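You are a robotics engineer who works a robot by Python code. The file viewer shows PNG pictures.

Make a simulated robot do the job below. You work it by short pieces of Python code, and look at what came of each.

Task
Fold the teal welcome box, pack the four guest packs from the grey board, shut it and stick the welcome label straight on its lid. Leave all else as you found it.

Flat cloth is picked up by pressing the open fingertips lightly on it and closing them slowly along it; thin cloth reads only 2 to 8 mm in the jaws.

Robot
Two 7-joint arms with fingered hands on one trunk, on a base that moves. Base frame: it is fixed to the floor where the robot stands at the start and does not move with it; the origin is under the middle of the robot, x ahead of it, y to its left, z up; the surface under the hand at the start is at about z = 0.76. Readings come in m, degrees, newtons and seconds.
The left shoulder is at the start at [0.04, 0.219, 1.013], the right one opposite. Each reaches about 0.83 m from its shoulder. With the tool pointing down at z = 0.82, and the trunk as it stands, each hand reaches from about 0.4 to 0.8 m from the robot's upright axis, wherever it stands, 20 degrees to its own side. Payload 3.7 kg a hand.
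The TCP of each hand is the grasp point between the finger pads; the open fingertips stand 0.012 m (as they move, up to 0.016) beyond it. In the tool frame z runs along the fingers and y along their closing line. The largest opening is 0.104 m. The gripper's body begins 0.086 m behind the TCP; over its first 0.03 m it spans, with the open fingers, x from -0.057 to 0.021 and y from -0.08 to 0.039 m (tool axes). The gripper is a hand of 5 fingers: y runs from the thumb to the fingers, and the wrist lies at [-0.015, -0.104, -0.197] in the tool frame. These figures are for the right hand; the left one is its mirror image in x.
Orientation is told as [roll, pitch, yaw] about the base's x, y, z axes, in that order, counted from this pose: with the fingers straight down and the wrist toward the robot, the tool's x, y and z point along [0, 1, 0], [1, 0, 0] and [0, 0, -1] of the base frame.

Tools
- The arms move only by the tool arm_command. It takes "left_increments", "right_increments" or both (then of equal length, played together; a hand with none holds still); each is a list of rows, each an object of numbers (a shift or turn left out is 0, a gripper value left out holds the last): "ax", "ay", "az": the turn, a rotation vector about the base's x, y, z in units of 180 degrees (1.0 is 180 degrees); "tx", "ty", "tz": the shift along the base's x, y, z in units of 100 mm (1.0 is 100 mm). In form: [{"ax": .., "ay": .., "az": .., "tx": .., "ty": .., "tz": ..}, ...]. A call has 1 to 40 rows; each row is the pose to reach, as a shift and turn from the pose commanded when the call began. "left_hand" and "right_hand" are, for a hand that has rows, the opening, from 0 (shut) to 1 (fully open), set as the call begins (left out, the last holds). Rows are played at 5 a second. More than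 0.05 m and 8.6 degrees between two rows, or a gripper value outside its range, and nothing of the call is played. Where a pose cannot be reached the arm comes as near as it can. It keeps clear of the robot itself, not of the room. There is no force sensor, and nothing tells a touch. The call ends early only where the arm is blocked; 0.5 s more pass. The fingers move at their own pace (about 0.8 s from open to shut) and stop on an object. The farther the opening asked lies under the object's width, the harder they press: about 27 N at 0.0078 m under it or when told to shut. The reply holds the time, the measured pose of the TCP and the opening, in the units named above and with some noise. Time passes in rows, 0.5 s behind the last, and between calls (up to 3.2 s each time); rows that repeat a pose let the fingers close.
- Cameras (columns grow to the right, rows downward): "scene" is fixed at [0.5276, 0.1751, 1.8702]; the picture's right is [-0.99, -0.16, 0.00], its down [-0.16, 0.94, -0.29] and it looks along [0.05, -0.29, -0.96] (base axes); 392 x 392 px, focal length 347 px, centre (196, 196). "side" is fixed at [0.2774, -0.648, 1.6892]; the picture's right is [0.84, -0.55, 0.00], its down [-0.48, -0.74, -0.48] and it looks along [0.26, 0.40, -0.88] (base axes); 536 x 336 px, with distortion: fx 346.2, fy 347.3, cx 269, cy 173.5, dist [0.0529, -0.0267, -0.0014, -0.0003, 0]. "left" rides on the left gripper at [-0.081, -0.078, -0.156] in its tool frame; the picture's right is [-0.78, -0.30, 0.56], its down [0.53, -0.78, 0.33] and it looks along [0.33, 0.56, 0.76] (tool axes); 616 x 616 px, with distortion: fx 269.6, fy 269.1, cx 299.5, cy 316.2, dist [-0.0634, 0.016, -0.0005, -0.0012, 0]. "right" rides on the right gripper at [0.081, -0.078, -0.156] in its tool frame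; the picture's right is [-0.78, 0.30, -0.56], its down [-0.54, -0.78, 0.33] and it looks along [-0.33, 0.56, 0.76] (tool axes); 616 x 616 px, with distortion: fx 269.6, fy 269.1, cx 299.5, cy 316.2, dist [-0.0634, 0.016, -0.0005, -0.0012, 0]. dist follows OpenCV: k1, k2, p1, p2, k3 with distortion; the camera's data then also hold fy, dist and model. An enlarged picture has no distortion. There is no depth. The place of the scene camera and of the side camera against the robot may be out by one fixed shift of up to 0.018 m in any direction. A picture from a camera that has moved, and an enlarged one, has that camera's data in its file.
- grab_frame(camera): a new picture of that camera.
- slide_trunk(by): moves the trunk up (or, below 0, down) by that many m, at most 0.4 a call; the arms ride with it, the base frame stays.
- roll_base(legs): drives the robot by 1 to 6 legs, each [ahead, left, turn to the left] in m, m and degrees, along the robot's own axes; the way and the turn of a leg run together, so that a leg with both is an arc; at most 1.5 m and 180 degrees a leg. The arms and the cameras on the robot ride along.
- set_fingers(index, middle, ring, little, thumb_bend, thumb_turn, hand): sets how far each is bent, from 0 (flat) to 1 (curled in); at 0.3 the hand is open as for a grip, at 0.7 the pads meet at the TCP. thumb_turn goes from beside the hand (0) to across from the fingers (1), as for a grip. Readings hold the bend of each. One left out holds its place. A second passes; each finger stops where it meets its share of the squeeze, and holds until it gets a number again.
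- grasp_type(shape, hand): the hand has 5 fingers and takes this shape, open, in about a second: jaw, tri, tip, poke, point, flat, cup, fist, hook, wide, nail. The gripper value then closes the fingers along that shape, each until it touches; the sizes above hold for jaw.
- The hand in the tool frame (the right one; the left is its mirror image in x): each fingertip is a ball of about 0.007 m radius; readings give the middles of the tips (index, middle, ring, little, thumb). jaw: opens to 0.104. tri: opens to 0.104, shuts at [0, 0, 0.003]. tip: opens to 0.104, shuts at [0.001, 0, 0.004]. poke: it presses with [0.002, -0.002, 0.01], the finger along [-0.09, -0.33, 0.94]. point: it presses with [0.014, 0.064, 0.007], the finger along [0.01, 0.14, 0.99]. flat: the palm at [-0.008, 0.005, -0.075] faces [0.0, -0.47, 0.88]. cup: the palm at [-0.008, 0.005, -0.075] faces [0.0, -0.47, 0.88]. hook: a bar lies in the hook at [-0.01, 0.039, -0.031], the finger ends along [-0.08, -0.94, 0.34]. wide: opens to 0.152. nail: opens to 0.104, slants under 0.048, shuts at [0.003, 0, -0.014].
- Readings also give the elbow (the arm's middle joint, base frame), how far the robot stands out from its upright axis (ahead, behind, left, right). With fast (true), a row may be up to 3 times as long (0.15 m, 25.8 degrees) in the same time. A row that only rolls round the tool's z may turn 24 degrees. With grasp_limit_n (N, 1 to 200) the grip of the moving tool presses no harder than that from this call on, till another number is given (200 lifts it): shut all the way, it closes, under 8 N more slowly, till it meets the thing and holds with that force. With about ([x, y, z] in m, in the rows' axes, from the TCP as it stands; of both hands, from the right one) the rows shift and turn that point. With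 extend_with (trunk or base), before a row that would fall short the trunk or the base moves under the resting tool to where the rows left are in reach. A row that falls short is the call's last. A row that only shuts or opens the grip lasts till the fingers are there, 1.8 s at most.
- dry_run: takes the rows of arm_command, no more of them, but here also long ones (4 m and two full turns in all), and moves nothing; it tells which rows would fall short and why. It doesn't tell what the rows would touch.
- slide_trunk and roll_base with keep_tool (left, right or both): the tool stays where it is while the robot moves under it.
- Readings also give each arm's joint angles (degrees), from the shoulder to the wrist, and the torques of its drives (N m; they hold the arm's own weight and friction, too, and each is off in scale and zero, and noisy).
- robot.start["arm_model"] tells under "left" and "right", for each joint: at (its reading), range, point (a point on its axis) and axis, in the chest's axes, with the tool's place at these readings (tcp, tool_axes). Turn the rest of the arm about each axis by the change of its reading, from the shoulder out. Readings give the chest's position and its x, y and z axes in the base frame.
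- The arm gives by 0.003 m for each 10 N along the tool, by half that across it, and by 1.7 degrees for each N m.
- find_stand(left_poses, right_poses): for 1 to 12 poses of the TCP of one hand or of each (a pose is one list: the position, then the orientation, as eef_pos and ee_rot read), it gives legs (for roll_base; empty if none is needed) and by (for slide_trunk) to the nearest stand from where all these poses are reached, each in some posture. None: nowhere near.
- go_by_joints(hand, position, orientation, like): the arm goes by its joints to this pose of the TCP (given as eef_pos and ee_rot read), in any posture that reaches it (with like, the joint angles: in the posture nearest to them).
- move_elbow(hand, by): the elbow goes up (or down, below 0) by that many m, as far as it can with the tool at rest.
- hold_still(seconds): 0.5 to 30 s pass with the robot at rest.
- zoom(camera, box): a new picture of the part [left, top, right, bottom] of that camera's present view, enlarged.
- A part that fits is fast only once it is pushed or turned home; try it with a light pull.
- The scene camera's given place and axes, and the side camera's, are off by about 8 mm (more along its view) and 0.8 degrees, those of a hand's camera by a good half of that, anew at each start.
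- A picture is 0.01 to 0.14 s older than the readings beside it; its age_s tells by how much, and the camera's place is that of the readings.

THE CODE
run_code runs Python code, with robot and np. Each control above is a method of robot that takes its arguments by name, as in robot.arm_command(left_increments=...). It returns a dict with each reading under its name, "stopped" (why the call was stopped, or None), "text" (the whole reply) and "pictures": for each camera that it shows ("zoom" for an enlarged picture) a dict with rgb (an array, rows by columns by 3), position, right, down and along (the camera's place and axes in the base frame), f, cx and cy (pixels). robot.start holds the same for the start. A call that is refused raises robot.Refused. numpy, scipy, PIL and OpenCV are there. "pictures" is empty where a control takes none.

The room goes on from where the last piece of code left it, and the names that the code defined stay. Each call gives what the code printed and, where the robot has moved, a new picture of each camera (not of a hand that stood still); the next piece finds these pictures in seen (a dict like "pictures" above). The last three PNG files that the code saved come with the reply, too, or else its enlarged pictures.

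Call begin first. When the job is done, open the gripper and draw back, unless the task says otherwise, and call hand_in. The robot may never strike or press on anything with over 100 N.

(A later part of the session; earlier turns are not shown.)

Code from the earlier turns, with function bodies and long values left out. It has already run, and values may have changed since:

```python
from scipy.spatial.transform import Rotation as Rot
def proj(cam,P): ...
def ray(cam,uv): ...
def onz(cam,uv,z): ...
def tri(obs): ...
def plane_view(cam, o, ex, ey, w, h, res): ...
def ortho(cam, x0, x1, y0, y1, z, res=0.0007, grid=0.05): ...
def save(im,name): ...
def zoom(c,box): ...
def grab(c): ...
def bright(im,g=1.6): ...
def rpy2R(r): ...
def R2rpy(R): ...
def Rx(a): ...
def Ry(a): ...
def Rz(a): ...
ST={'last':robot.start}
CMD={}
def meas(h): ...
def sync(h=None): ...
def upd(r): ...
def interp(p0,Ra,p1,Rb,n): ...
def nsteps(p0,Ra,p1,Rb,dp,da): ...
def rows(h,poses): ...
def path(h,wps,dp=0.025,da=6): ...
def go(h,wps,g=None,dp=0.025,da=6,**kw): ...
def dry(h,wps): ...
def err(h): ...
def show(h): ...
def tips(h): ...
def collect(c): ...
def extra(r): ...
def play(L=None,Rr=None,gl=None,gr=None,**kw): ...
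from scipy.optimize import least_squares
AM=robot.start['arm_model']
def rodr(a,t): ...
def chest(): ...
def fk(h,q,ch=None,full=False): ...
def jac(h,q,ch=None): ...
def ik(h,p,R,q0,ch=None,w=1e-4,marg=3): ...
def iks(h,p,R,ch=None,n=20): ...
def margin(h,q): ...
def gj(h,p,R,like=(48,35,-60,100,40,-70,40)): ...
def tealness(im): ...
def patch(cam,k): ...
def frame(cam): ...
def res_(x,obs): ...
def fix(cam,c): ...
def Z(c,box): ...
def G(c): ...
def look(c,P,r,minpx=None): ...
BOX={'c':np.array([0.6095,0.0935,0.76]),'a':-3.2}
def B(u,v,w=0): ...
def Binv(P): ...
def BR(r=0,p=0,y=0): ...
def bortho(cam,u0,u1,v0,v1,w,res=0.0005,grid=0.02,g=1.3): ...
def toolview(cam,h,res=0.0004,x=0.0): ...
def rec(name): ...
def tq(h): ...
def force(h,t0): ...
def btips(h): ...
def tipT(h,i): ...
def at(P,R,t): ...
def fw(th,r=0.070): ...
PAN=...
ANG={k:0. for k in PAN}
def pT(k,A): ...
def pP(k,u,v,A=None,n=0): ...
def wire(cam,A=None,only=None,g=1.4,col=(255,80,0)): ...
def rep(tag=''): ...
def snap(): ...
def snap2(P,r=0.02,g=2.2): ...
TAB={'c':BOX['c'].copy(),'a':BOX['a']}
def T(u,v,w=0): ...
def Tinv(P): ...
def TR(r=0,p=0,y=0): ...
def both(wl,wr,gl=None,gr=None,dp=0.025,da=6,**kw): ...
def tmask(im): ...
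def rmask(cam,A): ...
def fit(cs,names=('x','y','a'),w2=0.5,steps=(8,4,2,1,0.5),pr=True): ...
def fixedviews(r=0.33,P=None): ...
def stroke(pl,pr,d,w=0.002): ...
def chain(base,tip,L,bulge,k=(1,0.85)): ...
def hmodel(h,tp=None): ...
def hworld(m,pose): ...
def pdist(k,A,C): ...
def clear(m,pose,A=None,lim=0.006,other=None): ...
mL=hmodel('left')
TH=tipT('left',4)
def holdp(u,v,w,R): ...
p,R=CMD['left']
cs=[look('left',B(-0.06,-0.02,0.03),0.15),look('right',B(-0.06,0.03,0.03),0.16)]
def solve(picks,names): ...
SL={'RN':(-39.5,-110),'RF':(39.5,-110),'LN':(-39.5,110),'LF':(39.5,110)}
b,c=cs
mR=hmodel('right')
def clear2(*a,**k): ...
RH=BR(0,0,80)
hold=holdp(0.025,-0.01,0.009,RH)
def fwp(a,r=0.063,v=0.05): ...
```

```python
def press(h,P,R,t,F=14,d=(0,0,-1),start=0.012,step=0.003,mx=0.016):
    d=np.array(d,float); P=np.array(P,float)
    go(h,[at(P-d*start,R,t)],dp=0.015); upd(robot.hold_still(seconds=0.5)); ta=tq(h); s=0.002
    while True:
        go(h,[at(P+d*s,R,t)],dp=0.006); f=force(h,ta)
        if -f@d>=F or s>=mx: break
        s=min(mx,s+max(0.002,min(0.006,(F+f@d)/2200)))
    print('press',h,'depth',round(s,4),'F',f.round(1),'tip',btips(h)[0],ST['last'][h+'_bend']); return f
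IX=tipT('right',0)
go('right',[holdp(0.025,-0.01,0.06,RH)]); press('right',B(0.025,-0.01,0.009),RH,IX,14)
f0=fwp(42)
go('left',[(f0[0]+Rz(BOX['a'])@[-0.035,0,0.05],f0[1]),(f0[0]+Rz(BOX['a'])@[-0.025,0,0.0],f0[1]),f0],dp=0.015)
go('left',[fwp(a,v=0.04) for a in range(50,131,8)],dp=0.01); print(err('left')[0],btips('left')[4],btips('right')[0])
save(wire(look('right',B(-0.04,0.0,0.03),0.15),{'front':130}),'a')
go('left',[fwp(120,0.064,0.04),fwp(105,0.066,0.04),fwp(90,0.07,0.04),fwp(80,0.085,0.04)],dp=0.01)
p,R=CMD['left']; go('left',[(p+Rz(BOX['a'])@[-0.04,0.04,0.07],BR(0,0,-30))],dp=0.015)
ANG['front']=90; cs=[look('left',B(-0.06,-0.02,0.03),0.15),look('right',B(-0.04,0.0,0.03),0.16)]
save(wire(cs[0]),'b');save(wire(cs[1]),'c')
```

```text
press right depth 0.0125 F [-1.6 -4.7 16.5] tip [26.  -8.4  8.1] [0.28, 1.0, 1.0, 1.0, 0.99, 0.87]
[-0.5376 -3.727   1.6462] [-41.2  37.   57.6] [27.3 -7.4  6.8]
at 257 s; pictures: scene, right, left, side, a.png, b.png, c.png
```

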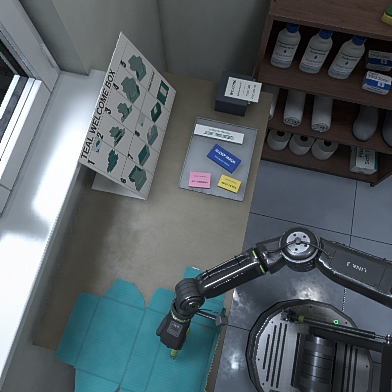

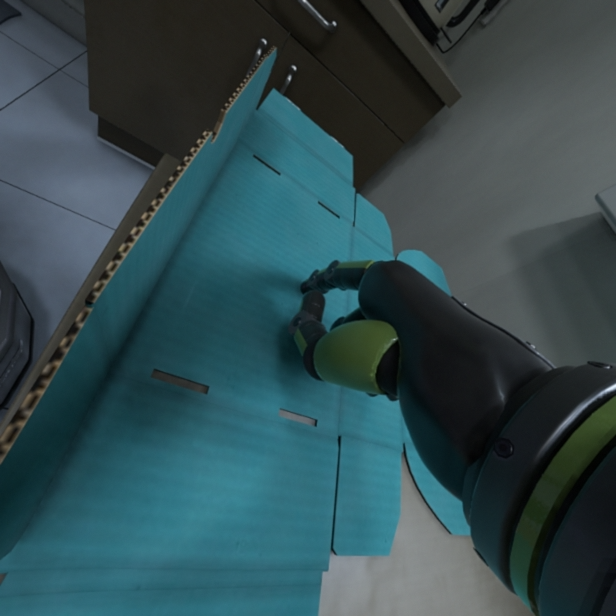

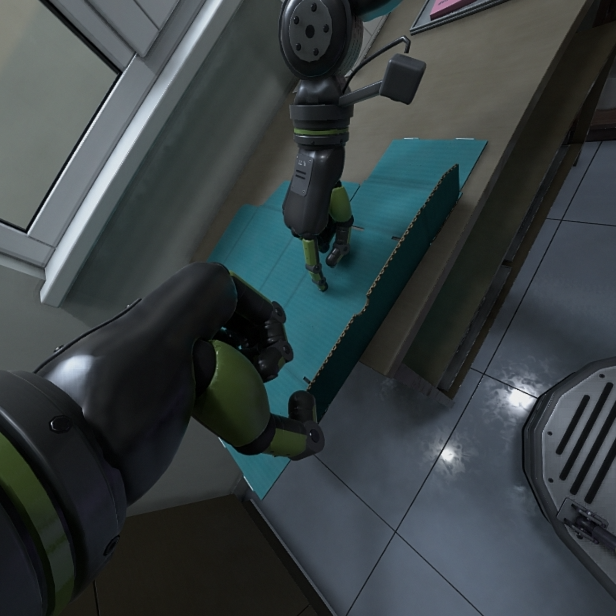

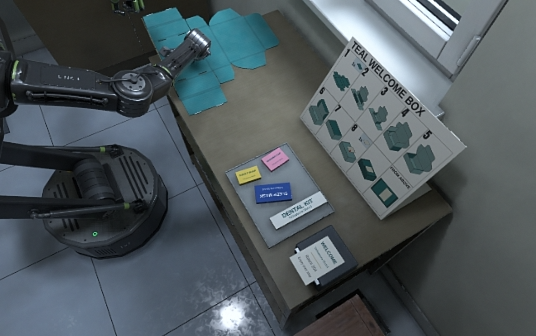

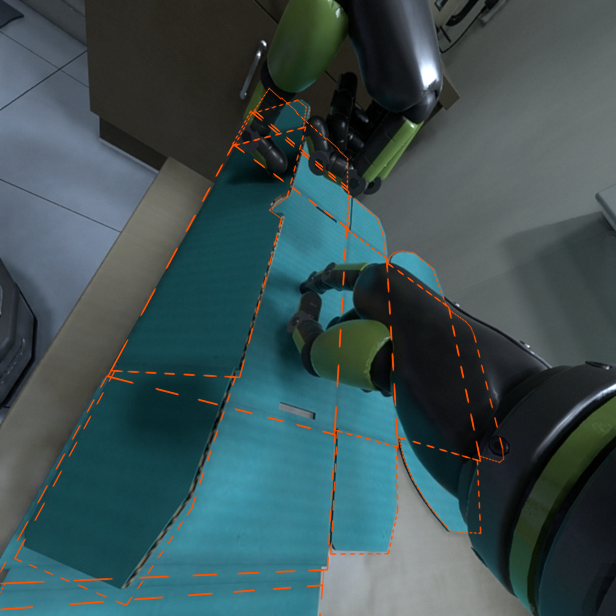

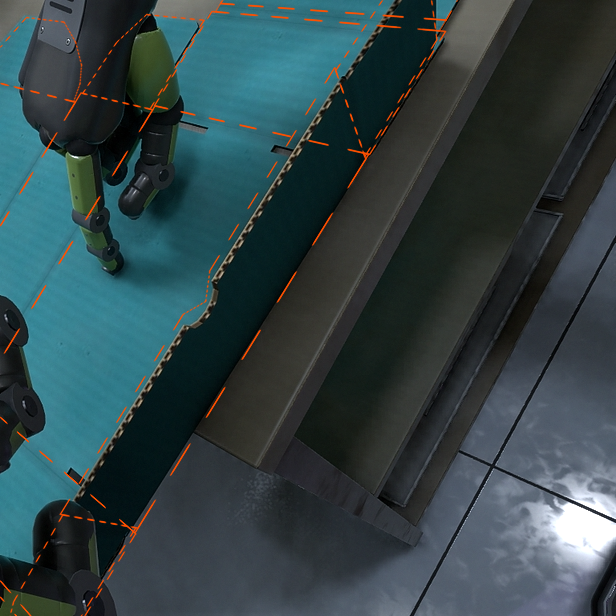

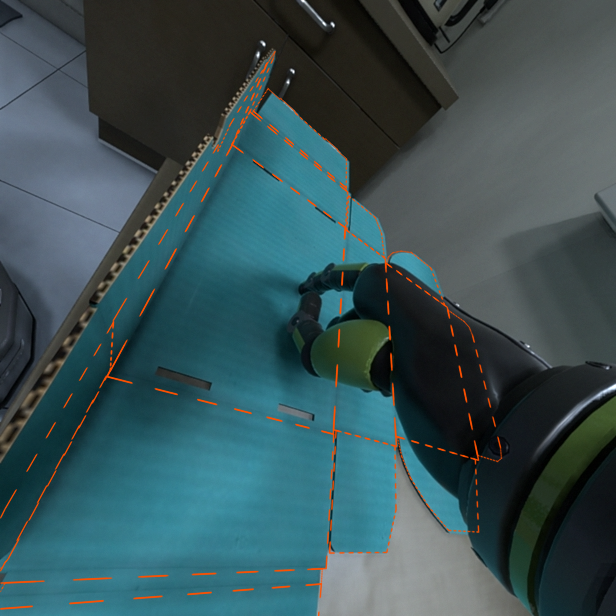

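```python
b,c=cs
solve([(b,'front',(-147.5,-11),(214,283)),(b,'front',(-147.5,11),(183,327)),(c,'front',(-147.5,-113),(91,299))],['front'])
upd(robot.hold_still(seconds=15))
cs=[look('left',B(-0.06,-0.02,0.03),0.15),look('right',B(-0.04,0.0,0.03),0.16)]
save(wire(cs[0]),'b');save(wire(cs[1]),'c')
```

```text
box in T [-78.5 239.5   0. ] rot -2.95 {'front': 85.8} res mm [4.1 5.3 4. ]
at 272 s; pictures: scene, right, side, b.png, c.png
```

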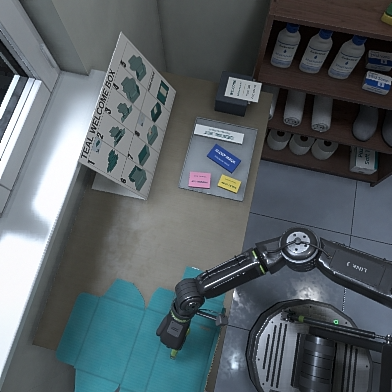

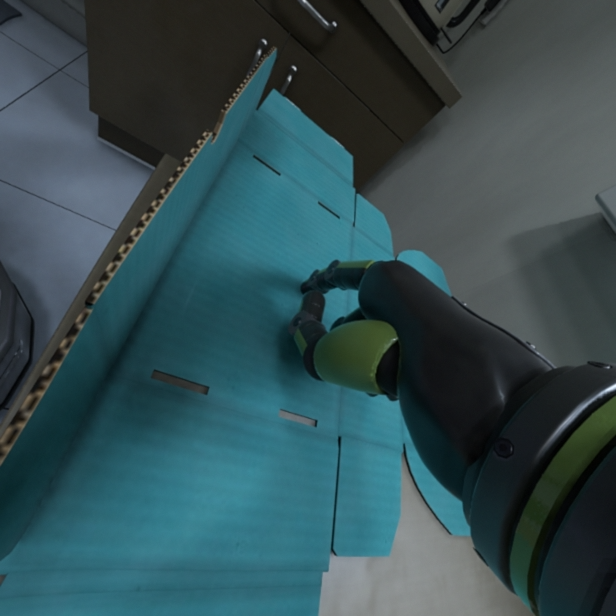

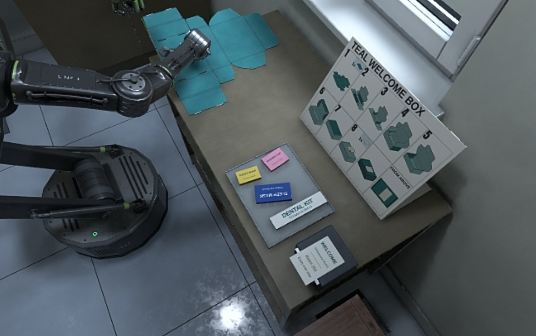

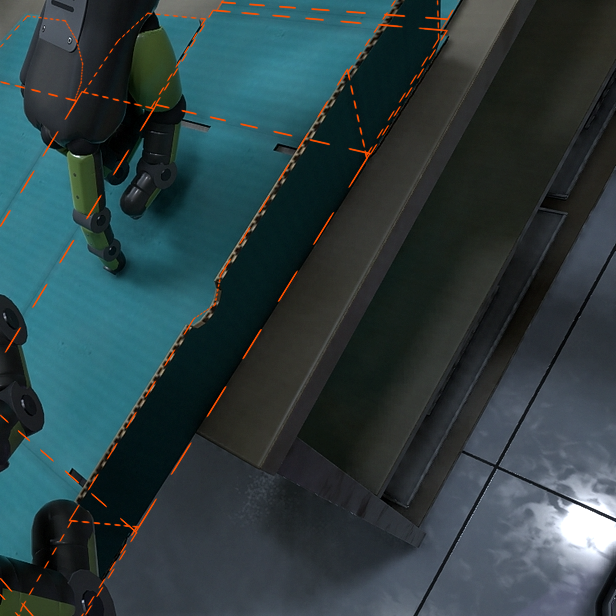

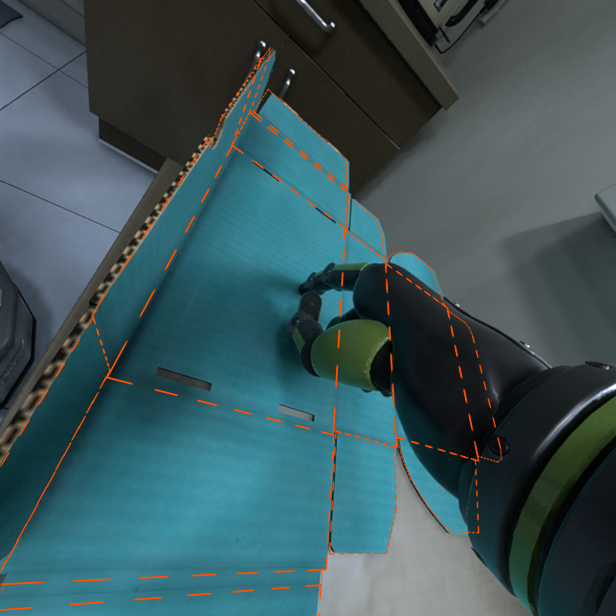

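```python
f0=fwp(83,0.065,0.04)
go('left',[(f0[0]+Rz(BOX['a'])@[-0.02,0,0.04],f0[1]),(f0[0]+Rz(BOX['a'])@[-0.012,0,0.0],f0[1]),f0],dp=0.015)
go('left',[fwp(a,0.065,0.04) for a in (90,98,106,114,122,130,136,136)],dp=0.01); print(err('left')[0],btips('left')[4],btips('right')[0])
go('left',[fwp(124,0.065,0.04),fwp(108,0.067,0.04),fwp(94,0.07,0.04),fwp(82,0.087,0.04)],dp=0.01)
p,R=CMD['left']; go('left',[(p+Rz(BOX['a'])@[-0.04,0.04,0.07],BR(0,0,-30))],dp=0.015)
ANG['front']=90; cs=[look('left',B(-0.06,-0.02,0.03),0.15),look('right',B(-0.04,0.0,0.03),0.16)]
save(wire(cs[0]),'b');save(wire(cs[1]),'c')
```

```text
[-1.6373 -1.4836  0.527 ] [-37.3  38.   54.4] [27.7 -7.6  9.3]
at 280 s; pictures: scene, side, b.png, c.png
```

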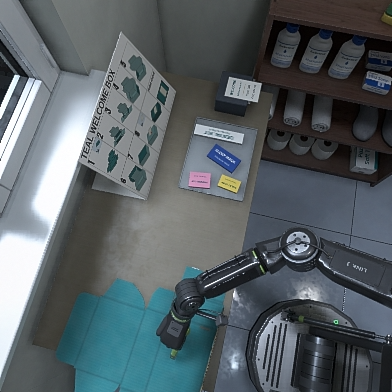

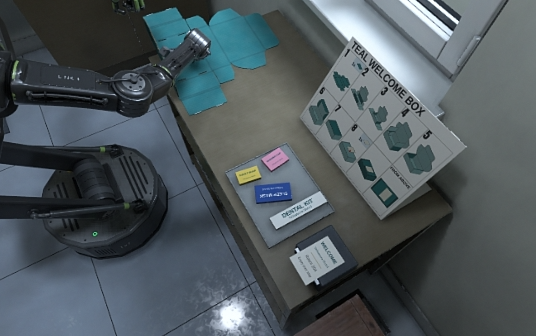

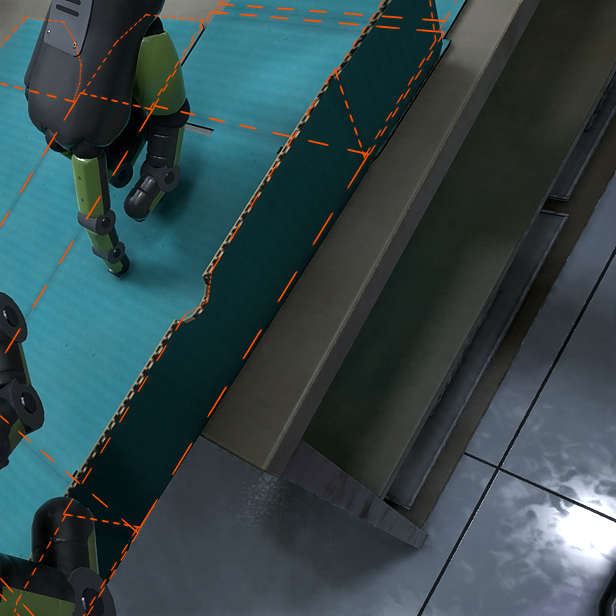

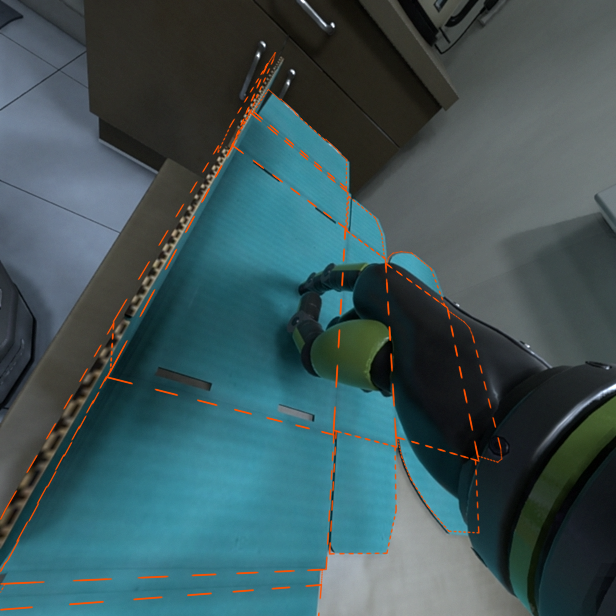

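```python
ANG['front']=92.5
go('left',[(B(-0.12,0.2,0.18),BR(0,0,-40))])
upd(robot.grasp_type(shape='flat',hand='left')); upd(robot.set_fingers(hand='left',index=0.42)); upd(robot.hold_still(seconds=1)); print(ST['last']['left_fingertips'],ST['last']['left_bend'])
mL=hmodel('left'); IL=tipT('left',0)
def boxd(Q,lo,hi):
    lo=np.array(lo);hi=np.array(hi); d=np.maximum(lo-Q,Q-hi); return np.linalg.norm(np.maximum(d,0),axis=1)+np.minimum(d.max(1),0)
OBST={'table':([-0.186,-0.75,-0.06],[0.361,0.296,0.0]),'wall':([0.365,-1,-1],[1,2,2]),'sill':([0.27,-0.8,0.13],[0.4,0.56,0.27]),'card':([0.13,-0.68,0],[0.36,-0.195,0.34]),'cab':([-0.8,0.9,-1],[0.4,1.5,0.15])}
def armS(h,q,ch):
    p,R,pts,ax=fk(h,q,ch,True); S=[[*(pts[3]+(pts[5]-pts[3])*t),0.058-0.013*t] for t in np.linspace(0,1,7)]+[[*(pts[1]+(pts[3]-pts[1])*t),0.06] for t in np.linspace(0.4,0.85,3)]
    return p,R,np.array(S),pts
def pen(W,N,A,skip=(),mg=0.008,others=None,tm=None,only=None):
    free=np.array([not any(n.startswith(s) for s in skip) for n in N]); out=[]
    for k in (only or PAN):
        d=pdist(k,A,W[:,:3])-W[:,3]; out.append(np.sqrt((np.clip(np.where(free,mg,-0.001)-d,0,None)**2).sum()))
    Q=(W[:,:3]-TAB['c'])@Rz(TAB['a'])
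    for k,(lo,hi) in OBST.items():
        m_=np.where(free,tm or mg,-0.001) if k=='table' else 0.02
        out.append(np.sqrt((np.clip(m_-(boxd(Q,lo,hi)-W[:,3]),0,None)**2).sum()))
    if others is not None:
        D=np.linalg.norm(W[::2,None,:3]-others[None,::2,:3],axis=2)-W[::2,3:4]-others[None,::2,3]; out.append(np.sqrt((np.clip(0.022-D.min(1),0,None)**2).sum()))
    return np.array(out)
def optq(h,m,t,P,A,q0,ch=None,skip=(),mg=0.008,others=None,Rp=None,wR=0.004,wq=0.003,extra_=None,tm=None):
    M=AM[h]; A={**ANG,**(A or {})}; q0=np.clip(np.array(q0,float),M['lo']+8.1,M['hi']-8.1); ch=ch or chest()
    def f(q):
        p,R,AS,pts=armS(h,q,ch); W,N=hworld(m,(p,R)); W=np.vstack([W,AS]); N=np.r_[N,['arm']*len(AS)]
        o=[(p+R@t-P)*3,pen(W,N,A,skip,mg,others,tm),wq*np.radians(q-q0),0.0006*np.clip(22-np.minimum(q-M['lo'],M['hi']-q),0,None)]
        el=(pts[3]-ch[0])@ch[1]; o.append([0.3*max(0,0.25-el[1]*(1 if h=='left' else -1))])
        if Rp is not None: o.append(wR*Rot.from_matrix(R@Rp.T).as_rotvec())
        if extra_: o.append(extra_(p,R))
        return np.concatenate(o)*1000
    s=least_squares(f,q0,bounds=(M['lo']+8,M['hi']-8),max_nfev=40,x_scale=10)
    p,R=fk(h,s.x,ch); return s.x,(np.array(P)-R@t,R),np.linalg.norm(p+R@t-P)*1000,np.sqrt(2*s.cost)
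def handR(h,psi,theta,rho):
    # finger line heading psi (deg, box frame), dipping theta; rho=0 palm down, >0 turns the thumb side up
    ft=np.array([0,0.765,0.644]);ft/=np.linalg.norm(ft); nt=np.array([0,-ft[2],ft[1]]); Ft=np.c_[ft,nt,np.cross(ft,nt)]
    Fw=np.c_[[1,0,0],[0,0,-1],[0,1,0]]
    return Rz(BOX['a'])@Rz(psi)@Ry(theta)@Rx(rho*(1 if h=='right' else -1))@Fw@Ft.T
print(R2rpy(handR('left',0,40.1,0)))
def bwP(a,s=62,v=96): return pP('back',74.5+s,v,{'back':a},n=-2-8)
for chx,chy,chz,hd in ((0.005,0.33,1.16,-3),(0.09,0.36,1.08,-10)):
    ch=(np.array([chx,chy,chz]),Rz(hd)); print('stand',chx,chy,chz,hd); q=None
    for a,(ps,th,ro) in ((0,(-60,0,150)),(30,(-65,0,130)),(60,(-70,5,110)),(90,(-70,10,80)),(115,(-65,20,60)),(137,(-60,25,40))):
        Rp=handR('left',ps,th,ro)
        if q is None: q,_=ik('left',bwP(a)-Rp@IL,Rp,[40,40,-60,80,120,-40,30],ch)
        q,pose,e1,c_=optq('left',mL,IL,bwP(a),{'back':a},q,ch,skip=('index3',),Rp=Rp)
        print(a,q.round(0),R2rpy(pose[1]).round(0),round(e1,1),round(c_,1),clear2(mL,pose,{'back':a}))
```

```text
[[-0.0057, 0.0443, 0.0041], [0.0117, 0.1041, -0.0187], [0.0327, 0.0963, -0.0234], [0.055, 0.0759, -0.0363], [-0.0412, 0.057, -0.0482]] [0.42, 0.01, 0.02, 0.0, 0.72, 0.06]
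[-0.      0.0083 -6.1497]
stand 0.005 0.33 1.16 -3
0 [ 67.  12. -67.  22.  92. -60.  29.] [-35.  33.   8.] 6.4 38.1 {'back': (('index3',), -7.8), 'lid': (('index2',), -3.7), 'eBL': (('index2',), -3.8), 'dL': (('middle2',), -4.1)}
30 [ 59.  15. -44.  16. 109. -61.  -2.] [-64.  22.  -7.] 8.2 42.1 {'back': (('index2',), -4.9), 'lid': (('index2',), -0.4), 'eBL': (('index2',), -6.6), 'dL': (('index2',), -3.2)}
60 [ 57.  16. -35.  12. 116. -71.   6.] [-86.  31. -13.] 8.5 36.3 {'back': (('index3',), 1.0), 'lid': (('index3',), 5.8), 'eBL': (('palm',), -10.4), 'dL': (('thumb2',), -6.3)}
90 [ 57.  19. -40.  16. 118. -78.  -5.] [-80.  22. -22.] 3.0 15.4 {'back': (('index3',), 1.0), 'eBL': (('palm',), 0.0), 'dL': (('thumb2',), 0.5)}
115 [ 57.  22. -44.  26. 112. -80. -24.] [-60.   7. -34.] 0.0 1.5 {'back': (('index3',), 1.0)}
137 [ 56.  25. -46.  35. 108. -79. -37.] [-45.  -0. -46.] 0.0 1.2 {'back': (('index3',), 1.0)}
stand 0.09 0.36 1.08 -10
0 [ 27.  29. -31.  49. 149. -66.  40.] [-150.   42.  -49.] 1.0 9.4 {'back': (('index3',), 1.0)}
30 [ 34.  27. -35.  39. 156. -78.  21.] [-137.   28.  -43.] 3.1 21.6 {'back': (('index3',), 1.0), 'eBL': (('thumb1',), 3.4), 'iL': (('wrist',), 1.0), 'TABLE': (('middle3',), 2.6)}
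60 [ 44.  23. -41.  21. 156. -95.  -3.] [-119.   11.  -40.] 4.5 36.1 {'back': (('index3',), 1.0), 'eBL': (('thumb1',), 1.2), 'iL': (('wrist',), -11.5), 'TABLE': (('ring3',), 5.0)}
90 [ 49.  32. -46.  36. 142. -93. -17.] [-89.   1. -47.] 0.0 1.8 {'back': (('index3',), 1.0)}
115 [ 50.  38. -48.  52. 133. -89. -23.] [-69.  -2. -55.] 0.0 2.0 {'back': (('index3',), 1.0)}
137 [ 48.  45. -49.  69. 124. -80. -27.] [-51.  -4. -60.] 0.0 2.1 {'back': (('index3',), 1.0)}
at 286 s; pictures: scene, left, side
```

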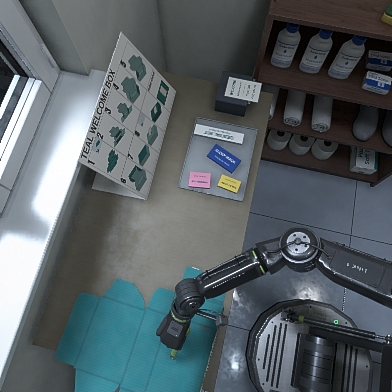

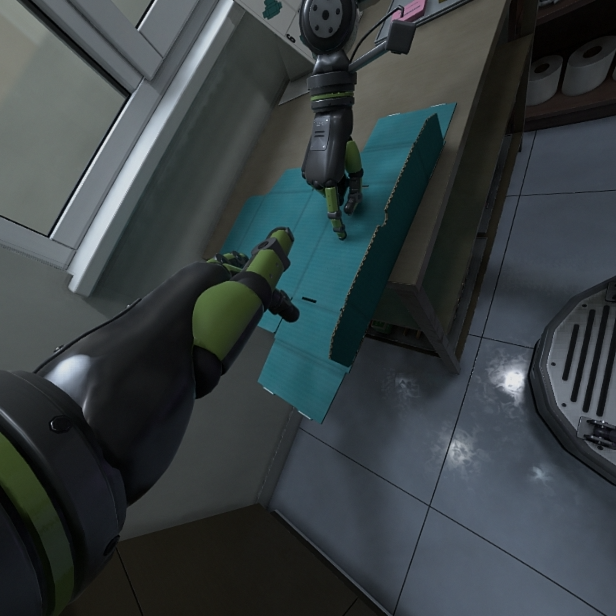

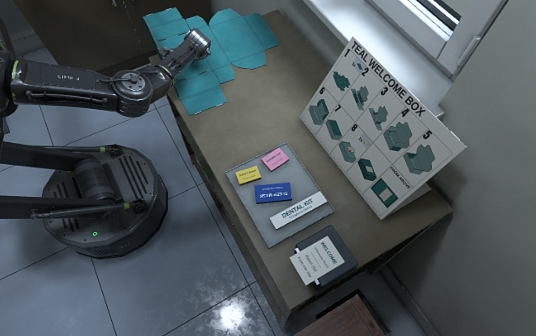

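```python
SEQ=((0,(-80,-3,160)),(20,(-80,0,145)),(40,(-80,0,130)),(60,(-80,5,110)),(90,(-75,10,80)),(115,(-68,20,60)),(137,(-60,25,40)))
def evalstand(ch,pr=True):
    q=None; out=[]
    for a,(ps,th,ro) in SEQ[::-1]:
        Rp=handR('left',ps,th,ro)
        if q is None: q,_=ik('left',bwP(a)-Rp@IL,Rp,[48,45,-49,69,124,-80,-27],ch)
        q,pose,e1,c_=optq('left',mL,IL,bwP(a),{'back':a},q,ch,skip=('index3',),Rp=Rp); out.append((a,q,pose))
        if pr: print(a,q.round(0),R2rpy(pose[1]).round(0),round(e1,1),round(c_,1),clear2(mL,pose,{'back':a}))
    return out[::-1]
for chx,chy,chz,hd in ((0.12,0.42,1.03,-15),(0.14,0.48,1.05,-25),(0.12,0.45,0.97,-25)):
    print('stand',chx,chy,chz,hd); evalstand((np.array([chx,chy,chz]),Rz(hd)))
print(T(-0.186,0.296))
```

```text
stand 0.12 0.42 1.03 -15
137 [ 37.  67. -44. 118.  95. -43.  16.] [-36.  -7. -41.] 0.0 0.0 {'back': (('index3',), 1.0)}
115 [ 39.  62. -42. 107. 108. -50.  18.] [-51.   2. -37.] 0.0 1.1 {'back': (('index3',), 1.0)}
90 [ 33.  53. -36.  91. 128. -57.  15.] [-77.  10. -36.] 0.0 1.7 {'back': (('index3',), 1.0)}
60 [ 22.  47. -30.  88. 138. -43. -29.] [-69. -21. -28.] 3.3 21.2 {'back': (('index2',), 0.6), 'lid': (('index3',), 2.1), 'eBL': (('index2',), 0.5), 'dL': (('index2',), 1.3)}
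40 [ 29.  47. -37.  82. 138. -47. -12.] [-76.  -5. -28.] 3.4 19.9 {'back': (('index2',), 0.7), 'lid': (('index3',), 2.1), 'eBL': (('index2',), 0.7), 'dL': (('index2',), 1.4)}
20 [ 37.  53. -42. 106.  71. -42. -21.] [ 11. -20. -69.] 1.2 16.1 {'back': (('index3',), -6.1), 'lid': (('index3',), 1.9), 'dL': (('index3',), 5.9)}
0 [ 40.  48. -42. 105.  61. -57.   8.] [ -7.  -9. -48.] 1.1 15.3 {'back': (('index3',), -6.0), 'lid': (('index3',), 2.3)}
stand 0.14 0.48 1.05 -25
137 [ 17.  67. -27. 123.  88. -44.  26.] [-40.  -3. -44.] 0.0 1.1 {'back': (('index3',), 1.0)}
115 [ 17.  65. -25. 118.  95. -43.  28.] [-50.   1. -39.] 0.0 0.6 {'back': (('index3',), 1.0)}
90 [ 14.  54. -19. 102. 117. -51.  25.] [-76.  13. -37.] 0.0 1.9 {'back': (('index3',), 1.0)}
60 [ 12.  46. -17.  91. 127. -53.  28.] [-97.  22. -38.] 0.0 1.2 {'back': (('index3',), 1.0)}
40 [ 18.  42. -21.  79. 132. -63.  35.] [-110.   31.  -47.] 0.0 1.3 {'back': (('index3',), 1.0)}
20 [ 22.  45. -29.  76. 135. -57.  -2.] [-85.   7. -39.] 2.8 19.5 {'back': (('index3',), 1.0), 'lid': (('index3',), 1.9), 'eBL': (('index2',), 2.0), 'dL': (('index2',), 1.8)}
0 [ 23.  46. -34.  73. 138. -57.  14.] [-96.  24. -40.] 3.4 20.4 {'back': (('index3',), 1.0), 'lid': (('index3',), 2.0), 'eBL': (('index2',), 1.8), 'dL': (('index2',), 1.7)}
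stand 0.12 0.45 0.97 -25
137 [ 45.  81. -46. 122. 107. -44.  23.] [-39.  -3. -44.] 0.0 0.9 {'back': (('index3',), 1.0)}
115 [ 44.  80. -45. 117. 115. -42.  25.] [-49.   1. -39.] 0.0 0.7 {'back': (('index3',), 1.0)}
90 [ 40.  72. -42. 101. 136. -52.  23.] [-73.  14. -40.] 0.0 1.8 {'back': (('index3',), 1.0)}
60 [  9.  77. -35. 128. 138.  18. -21.] [-59. -26.  -9.] 12.0 42.9 {'back': (('index2',), -7.0), 'lid': (('index2',), -1.6), 'eBL': (('index2',), -9.4), 'dL': (('index2',), -2.1)}
40 [ 25.  72. -53. 129. 143.  37. -81.] [  3. -49. -44.] 5.1 30.2 {'back': (('index3',), -6.8), 'lid': (('index3',), 2.2), 'eFL': (('cam',), -13.2), 'eBL': (('index2',), 3.5), 'dL': (('index3',), 5.0)}
20 [ 37.  71. -67. 129. 149.  44. -88.] [ 10. -45. -46.] 6.2 41.1 {'front': (('cam',), 2.0), 'back': (('index3',), -7.0), 'lid': (('index3',), 4.9), 'eFL': (('cam',), -18.8), 'eBL': (('index2',), 5.0), 'oL': (('cam',), 3.4)}
0 [  78.   71. -111.  128.  155.   47.  -82.] [ 11. -38. -48.] 5.3 45.9 {'base': (('thumb1',), 4.4), 'front': (('cam',), 2.4), 'back': (('index3',), -8.2), 'eFL': (('cam',), -22.0), 'eBL': (('index2',), 5.3), 'oL': (('cam',), 2.2)}
[0.4393 0.3998 0.76  ]
at 286 s; pictures: none, as the robot has not moved
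```

```python
SIDE={}
def pdist(k,A,C):
    R,t=pT(k,A); Q=(((C-BOX['c'])@Rz(BOX['a']))-t)@R; poly=np.array(PAN[k][3])/1000; q=Q[:,:2]
    dm=np.full(len(q),9.); ins=np.zeros(len(q),bool)
    for a,b in zip(poly,np.roll(poly,-1,0)):
        e=b-a; s=np.clip((q-a)@e/(e@e),0,1); dm=np.minimum(dm,np.linalg.norm(q-a-s[:,None]*e,axis=1))
        if a[1]!=b[1]: ins^=((a[1]>q[:,1])!=(b[1]>q[:,1]))&(q[:,0]<(b[0]-a[0])*(q[:,1]-a[1])/(b[1]-a[1])+a[0])
    z=Q[:,2]+0.001; d=np.hypot(np.where(ins,0,dm),z)
    if k in SIDE:
        zz=z*SIDE[k]; d=np.where(zz<0,np.where(ins,-np.minimum(-zz,dm),dm),d)
    return d-0.001
SIDE={k:-1 for k in('back','lid','eBL','dL')}
def evalstand(ch,pr=True):
    q=np.array([17,67,-27,123,88,-44,26.]); out=[]
    for a,(ps,th,ro) in SEQ[::-1]:
        Rp=handR('left',ps,th,ro)
        q,_=ik('left',bwP(a)-Rp@IL,Rp,q,ch,marg=10)
        q,pose,e1,c_=optq('left',mL,IL,bwP(a),{'back':a},q,ch,skip=('index3',),Rp=Rp,mg=0.006); out.append((a,q,pose))
        if pr: print(a,q.round(0),R2rpy(pose[1]).round(0),round(e1,1),round(c_,1),clear2(mL,pose,{'back':a}))
    return out[::-1]
SEQ=((0,(-80,-3,150)),(20,(-82,0,140)),(40,(-82,0,125)),(60,(-82,5,110)),(90,(-78,10,85)),(115,(-70,20,65)),(137,(-65,25,50)))
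for chx,chy,chz,hd in ((0.11,0.42,1.05,-18),(0.13,0.47,1.05,-25)):
    print('stand',chx,chy,chz,hd); ev=evalstand((np.array([chx,chy,chz]),Rz(hd)))
```

```text
stand 0.11 0.42 1.05 -18
137 [ 20.  61. -25. 111. 100. -52.  11.] [-44.  -3. -42.] 0.0 0.0 {'back': (('index3',), 1.0)}
115 [ 22.  53. -21.  99. 111. -60.   8.] [-58.   0. -40.] 0.0 0.0 {'back': (('index3',), 1.0)}
90 [ 27.  42. -20.  77. 124. -74.   5.] [-80.   4. -44.] 0.0 0.0 {'back': (('index3',), 1.0)}
60 [ 34.  34. -23.  56. 131. -85.  15.] [-102.   17.  -49.] 0.0 0.0 {'back': (('index3',), 1.0)}
40 [ 35.  34. -25.  53. 130. -84.  25.] [-109.   27.  -50.] 0.0 1.1 {'back': (('index3',), 1.0), 'TABLE': (('middle3',), 5.9)}
20 [ 38.  32. -27.  44. 131. -88.  35.] [-122.   37.  -57.] 0.0 1.1 {'back': (('index3',), 1.0), 'TABLE': (('middle3',), 5.9)}
0 [ 38.  28. -26.  36. 133. -91.  40.] [-139.   41.  -66.] 0.0 1.1 {'back': (('index3',), 1.0), 'dL': (('thumb2',), 6.0), 'TABLE': (('middle3',), 5.9)}
stand 0.13 0.47 1.05 -25
137 [ 13.  68. -24. 121.  94. -40.  23.] [-44.  -3. -42.] 0.0 0.0 {'back': (('index3',), 1.0)}
115 [ 12.  60. -18. 110. 110. -47.  14.] [-58.   0. -40.] 0.0 0.0 {'back': (('index3',), 1.0)}
90 [ 15.  46. -14.  90. 123. -64.   8.] [-80.   4. -44.] 0.0 0.0 {'back': (('index3',), 1.0)}
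60 [ 21.  39. -17.  72. 132. -74.  18.] [-102.   17.  -49.] 0.0 0.0 {'back': (('index3',), 1.0)}
40 [ 20.  39. -18.  71. 133. -71.  27.] [-110.   26.  -48.] 0.0 1.0 {'back': (('index3',), 1.0), 'TABLE': (('middle3',), 5.9)}
20 [ 22.  38. -21.  65. 135. -73.  38.] [-122.   36.  -55.] 0.0 1.1 {'back': (('index3',), 1.0), 'TABLE': (('middle3',), 5.9)}
0 [ 22.  35. -21.  59. 138. -75.  43.] [-138.   40.  -64.] 0.0 1.1 {'back': (('index3',), 1.0), 'dL': (('thumb2',), 6.0), 'TABLE': (('middle3',), 5.9)}
at 286 s; pictures: none, as the robot has not moved
```

```python
go('right',[(CMD['right'][0]+[0,0,0.06],None),(B(-0.06,-0.17,0.27),BR(0,-15,55))])
go('left',[(B(-0.14,0.22,0.28),BR(0,-15,-35))])
r=upd(robot.roll_base(legs=[[0.095,0.107,0],[0,0,-17]])); print(extra(r),r['robot x, y, heading'])
r=upd(robot.slide_trunk(by=-0.10)); print(extra(r),r['chest position']); sync(); show('left');show('right')
cs=[look('side',B(0.08,0,0),0.28),G('left'),G('right')]
save(wire(cs[1]),'a');save(wire(cs[2]),'b')
```

```text
[] [0.1046, 0.4286, -19.7]
[] [0.1072, 0.4293, 1.0605]
left pos [0.5802, 0.5399, 0.9425] rot [0.1, -15.1, -57.7] err mm [0. 0. 0.] deg [0. 0. 0.] open 0.0491 bend [0.42, 0.01, 0.02, 0.0, 0.72, 0.06] q [45.2, 91.1, -35.8, 128.8, 95.9, -44.7, 0.7]
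right pos [0.5033, 0.1503, 0.9302] rot [-0.1, -14.9, 32.1] err mm [0. 0. 0.] deg [0. 0. 0.] open 0.096 bend [0.29, 1.0, 1.0, 1.0, 0.99, 0.87] q [80.3, 60.7, -71.8, 118.1, 85.5, -49.0, 6.1]
at 294 s; pictures: scene, right, left, side, a.png, b.png
```

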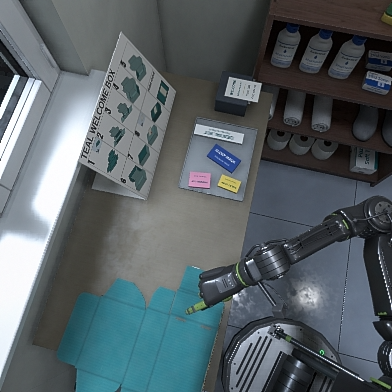

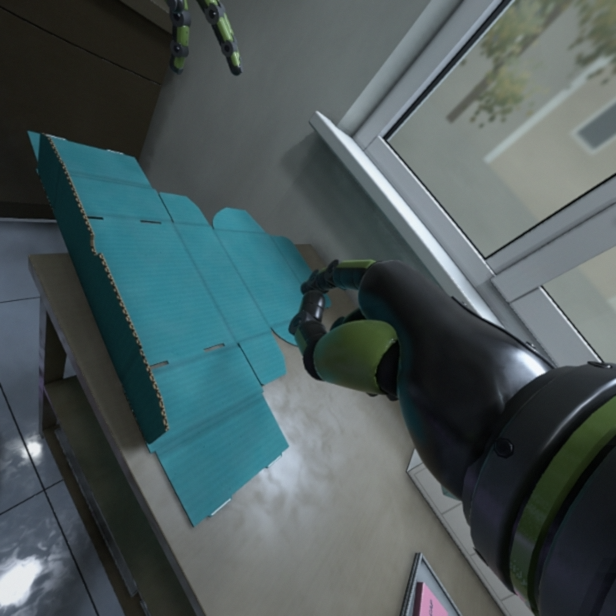

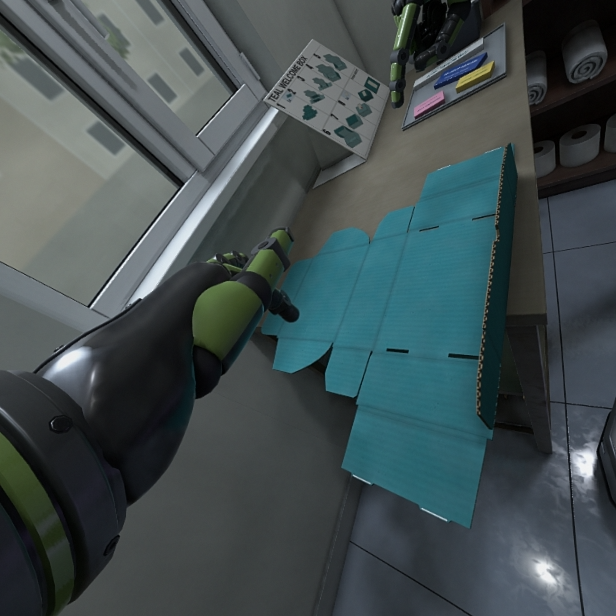

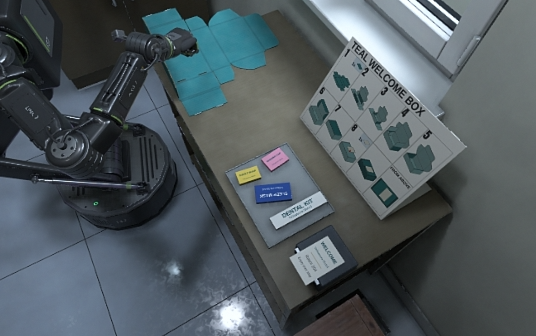

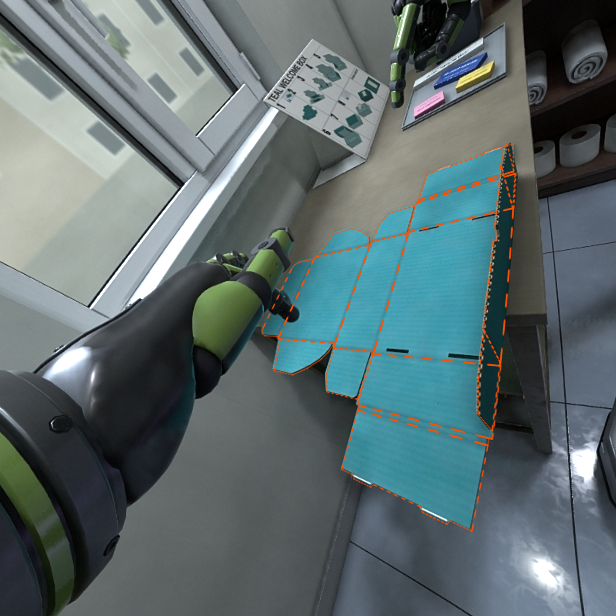

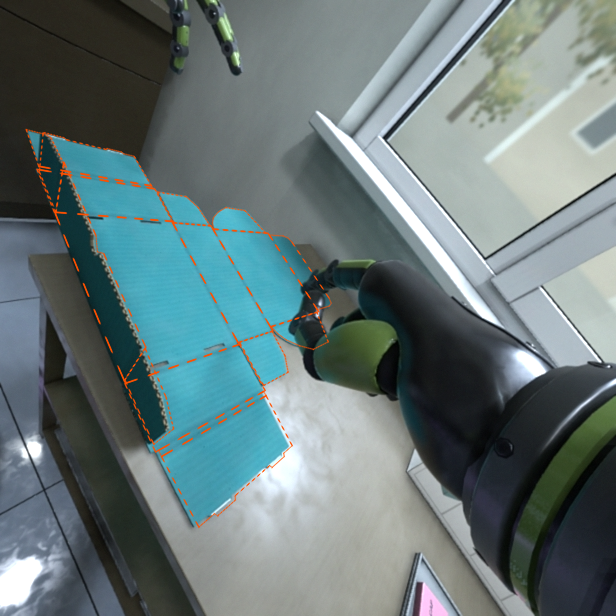

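```python
solve([(cs[1],'base',SL['LN'],(462,356)),(cs[1],'base',SL['LF'],(397,351)),(cs[1],'base',SL['RN'],(484,217)),(cs[1],'base',SL['RF'],(428,229)),(cs[2],'base',SL['RF'],(214,347)),(cs[2],'base',SL['LF'],(151,222))],['x','y','a'])
def check(h,wps,m=None,A=None,lim=0.006,other=None,dp=0.012,da=6,dr=True):
    m=m or hmodel(h); P=path(h,wps,dp,da); q=np.array(ST['last'][h+'_joint angles'],float); worst={}; ch=chest(); A_={**ANG,**(A or {})}; mm=99;ee=0
    for i,(p,R) in enumerate(P):
        q,e_=ik(h,p,R,q,ch,w=1e-3); mm=min(mm,margin(h,q)); ee=max(ee,e_); AS=armS(h,q,ch)[2]
        W,N=hworld(m,(p,R)); W=np.vstack([W,AS]); N=np.r_[N,['arm']*len(AS)]; ds={k:pdist(k,A_,W[:,:3])-W[:,3] for k in PAN}
        Q=(W[:,:3]-TAB['c'])@Rz(TAB['a'])
        for k,(lo,hi) in OBST.items(): ds[k]=boxd(Q,lo,hi)-W[:,3]
        if other is not None: ds['HAND']=(np.linalg.norm(W[:,None,:3]-other[None,:,:3],axis=2)-W[:,3:4]-other[None,:,3]).min(1)-0.012
        for k,d in ds.items():
            j=d.argmin()
            if d[j]<lim and (k not in worst or d[j]*1000<worst[k][1]): worst[k]=(str(N[j]),round(float(d[j])*1000,1),'%d/%d'%(i+1,len(P)))
    print(h,'clear',worst,'margin',round(mm),'ikerr',round(ee,4),'q',q.round(0))
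    if dr: print('  ',dry(h,wps).split('\n')[0][:300])
def now(h):
    W,N=hworld(hmodel(h),meas(h)); return np.vstack([W,armS(h,ST['last'][h+'_joint angles'],chest())[2]])
def sh(pose,u=0,v=0,w=0): return (pose[0]+Rz(BOX['a'])@np.array([u,v,w]),pose[1])
def bwP(a,s=61,v=99): return pP('back',74.5+s,v,{'back':a},n=-2-8)
SIDE={k:-1 for k in('back','lid','eBL','dL')}; ev=evalstand(chest()); SIDE={}
p0=ev[0][2]
appr=[sh(p0,0.0,0.13,0.13),sh(p0,0.0,0.13,-0.018),sh(p0,0,0,-0.018)]
check('left',appr)
RH=BR(0,0,50); hold=holdp(0.025,0.025,0.009,RH); mR=hmodel('right'); print(clear2(mR,hold,{'back':95},lim=0.012,other=(mL,ev[4][2])))
check('right',[sh(hold,0,0,0.12),hold])
```

```text
box in T [-78.2 239.3   0. ] rot -3.24 {} res mm [1.9 0.9 1.  1.6 3.6 2.2]
137 [ 18.  62. -25. 110. 101. -50.   9.] [-44.  -3. -42.] 0.0 0.0 {'back': (('index3',), 1.0)}
115 [ 20.  55. -21.  98. 112. -58.   6.] [-58.   0. -41.] 0.0 0.0 {'back': (('index3',), 1.0)}
90 [ 25.  43. -20.  76. 125. -74.   3.] [-80.   4. -44.] 0.0 0.0 {'back': (('index3',), 1.0)}
60 [ 33.  35. -23.  55. 131. -85.  12.] [-102.   17.  -49.] 0.0 0.0 {'back': (('index3',), 1.0)}
40 [ 35.  33. -24.  49. 132. -86.  21.] [-111.   26.  -51.] 0.0 0.8 {'back': (('index3',), 1.0), 'TABLE': (('middle3',), 5.9)}
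20 [ 38.  31. -26.  40. 132. -89.  31.] [-124.   36.  -59.] 0.0 0.9 {'back': (('index3',), 1.0), 'TABLE': (('middle3',), 5.9)}
0 [ 39.  27. -26.  30. 134. -93.  36.] [-138.   39.  -66.] 0.0 1.0 {'back': (('index3',), 1.0), 'TABLE': (('middle3',), 5.9)}
left clear {} margin 3 ikerr 0.0234 q [ 46.  25. -46.  15. 150. -97.  27.]
   left hand would fall short: row 10, 11, 12 (row 10: joint 6 at its end (1 is at the shoulder); short by 0.061 m and 0.0 degrees; another posture of the arm reaches the last pose; with extend_with the robot looks for a place from which the rows are in reach)
{'base': (('index3',), 0.0), 'lid': (('palm',), 8.8), 'TABLE': (('index3',), 2.0)}
right clear {'base': ('index3', 0.0, '24/24'), 'table': ('index3', 2.0, '24/24')} margin 26 ikerr 0.0 q [ 74.  28. -88. 103.  66. -52.  15.]
   every row is in reach
at 294 s; pictures: scene, side
```

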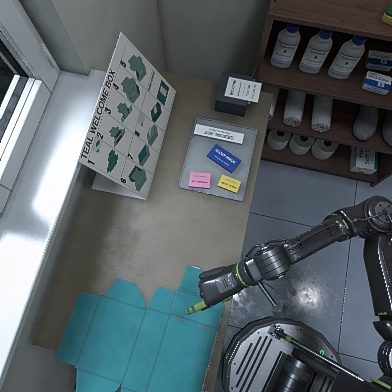

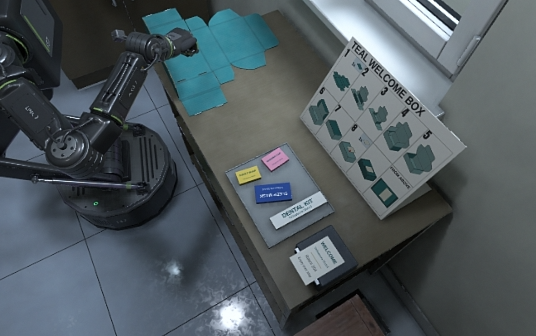

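```python
q=ev[0][1]; ap=[]
for (u,v,w),(ps,th,ro) in (((0.135,0.099,-0.022),(-76,-5,150)),((0.135,0.16,-0.028),(-66,-8,148)),((0.14,0.235,-0.028),(-55,-5,140)),((0.14,0.245,0.04),(-55,0,120)),((0.13,0.24,0.12),(-55,8,100))):
    Rp=handR('left',ps,th,ro); q,_=ik('left',B(u,v,w)-Rp@IL,Rp,q,marg=12)
    q,pose,e1,c_=optq('left',mL,IL,B(u,v,w),None,q,mg=0.012,Rp=Rp,tm=0.008); ap.append((q,pose)); print(q.round(0),R2rpy(pose[1]).round(0),round(e1,1),round(c_,1),clear2(mL,pose))
appr=[p for q,p in ap[::-1]]
check('left',appr+[p0])
print(dry('left',appr+[e[2] for e in ev]).split('\n')[0])
```

```text
[ 33.  25. -24.  31. 141. -89.  29.] [-141.   33.  -60.] 0.0 0.7 {}
[ 27.  26. -11.  29. 142. -92.  23.] [-143.   27.  -50.] 0.0 0.4 {}
[ 17.  31.  -1.  40. 142. -84.  18.] [-134.   25.  -34.] 0.0 0.2 {}
[ 10.  38.   4.  63. 137. -74.  17.] [-114.   19.  -25.] 0.0 0.0 {}
[  6.  50.   7.  84. 129. -65.  22.] [-92.  13. -21.] 0.0 0.0 {}
left clear {'back': ('index3', 1.0, '43/43'), 'table': ('middle3', 5.9, '43/43')} margin 3 ikerr 0.0 q [ 41.  30. -39.  30. 146. -91.  33.]
   every row is in reach
every row is in reach
at 294 s; pictures: scene, side
```

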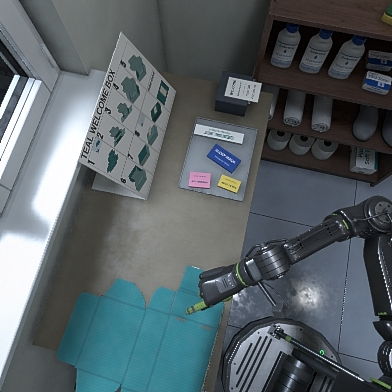

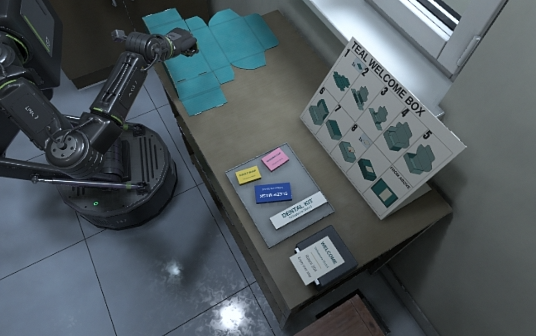

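```python
IX=tipT('right',0)
go('right',[sh(hold,0,0,0.13),sh(hold,0,0,0.03)]); press('right',B(0.025,0.025,0.009),RH,IX,15)
go('left',appr[:3]); show('left'); print(ST['last']['left_elbow'])
go('left',appr[3:],dp=0.012); show('left'); print(btips('left'))
save(wire(G('left'),g=1.8),'a'); save(wire(look('side',B(0.08,0.05,0),0.25)),'b')
```

```text
press right depth 0.011 F [-2.9 -3.5 15.7] tip [27.7 26.   8.4] [0.26, 1.0, 1.0, 1.0, 0.99, 0.87]
left pos [0.6749, 0.5788, 0.7435] rot [-134.2, 25.3, -34.3] err mm [ 1.7  0.5 -1.2] deg [-0.3  0.   0.1] open 0.0491 bend [0.42, 0.01, 0.02, 0.0, 0.72, 0.06] q [17.0, 31.6, -3.8, 39.2, 145.6, -84.1, 17.3]
[0.3663, 0.7406, 0.8041]
left pos [0.6669, 0.4548, 0.7573] rot [-140.8, 32.7, -60.2] err mm [-0.3 -0.1  0.9] deg [-0.2 -0.2 -0.1] open 0.0491 bend [0.42, 0.01, 0.02, 0.0, 0.72, 0.06] q [32.5, 23.1, -13.3, 30.2, 131.6, -91.7, 30.5]
[[134.8  98.8 -20.9]
 [156.1  71.3 -77.4]
 [136.1  76.1 -87.4]
 [110.9  95.  -96.6]
 [184.2 133.9 -43. ]]
at 310 s; pictures: scene, right, left, side, a.png, b.png
```

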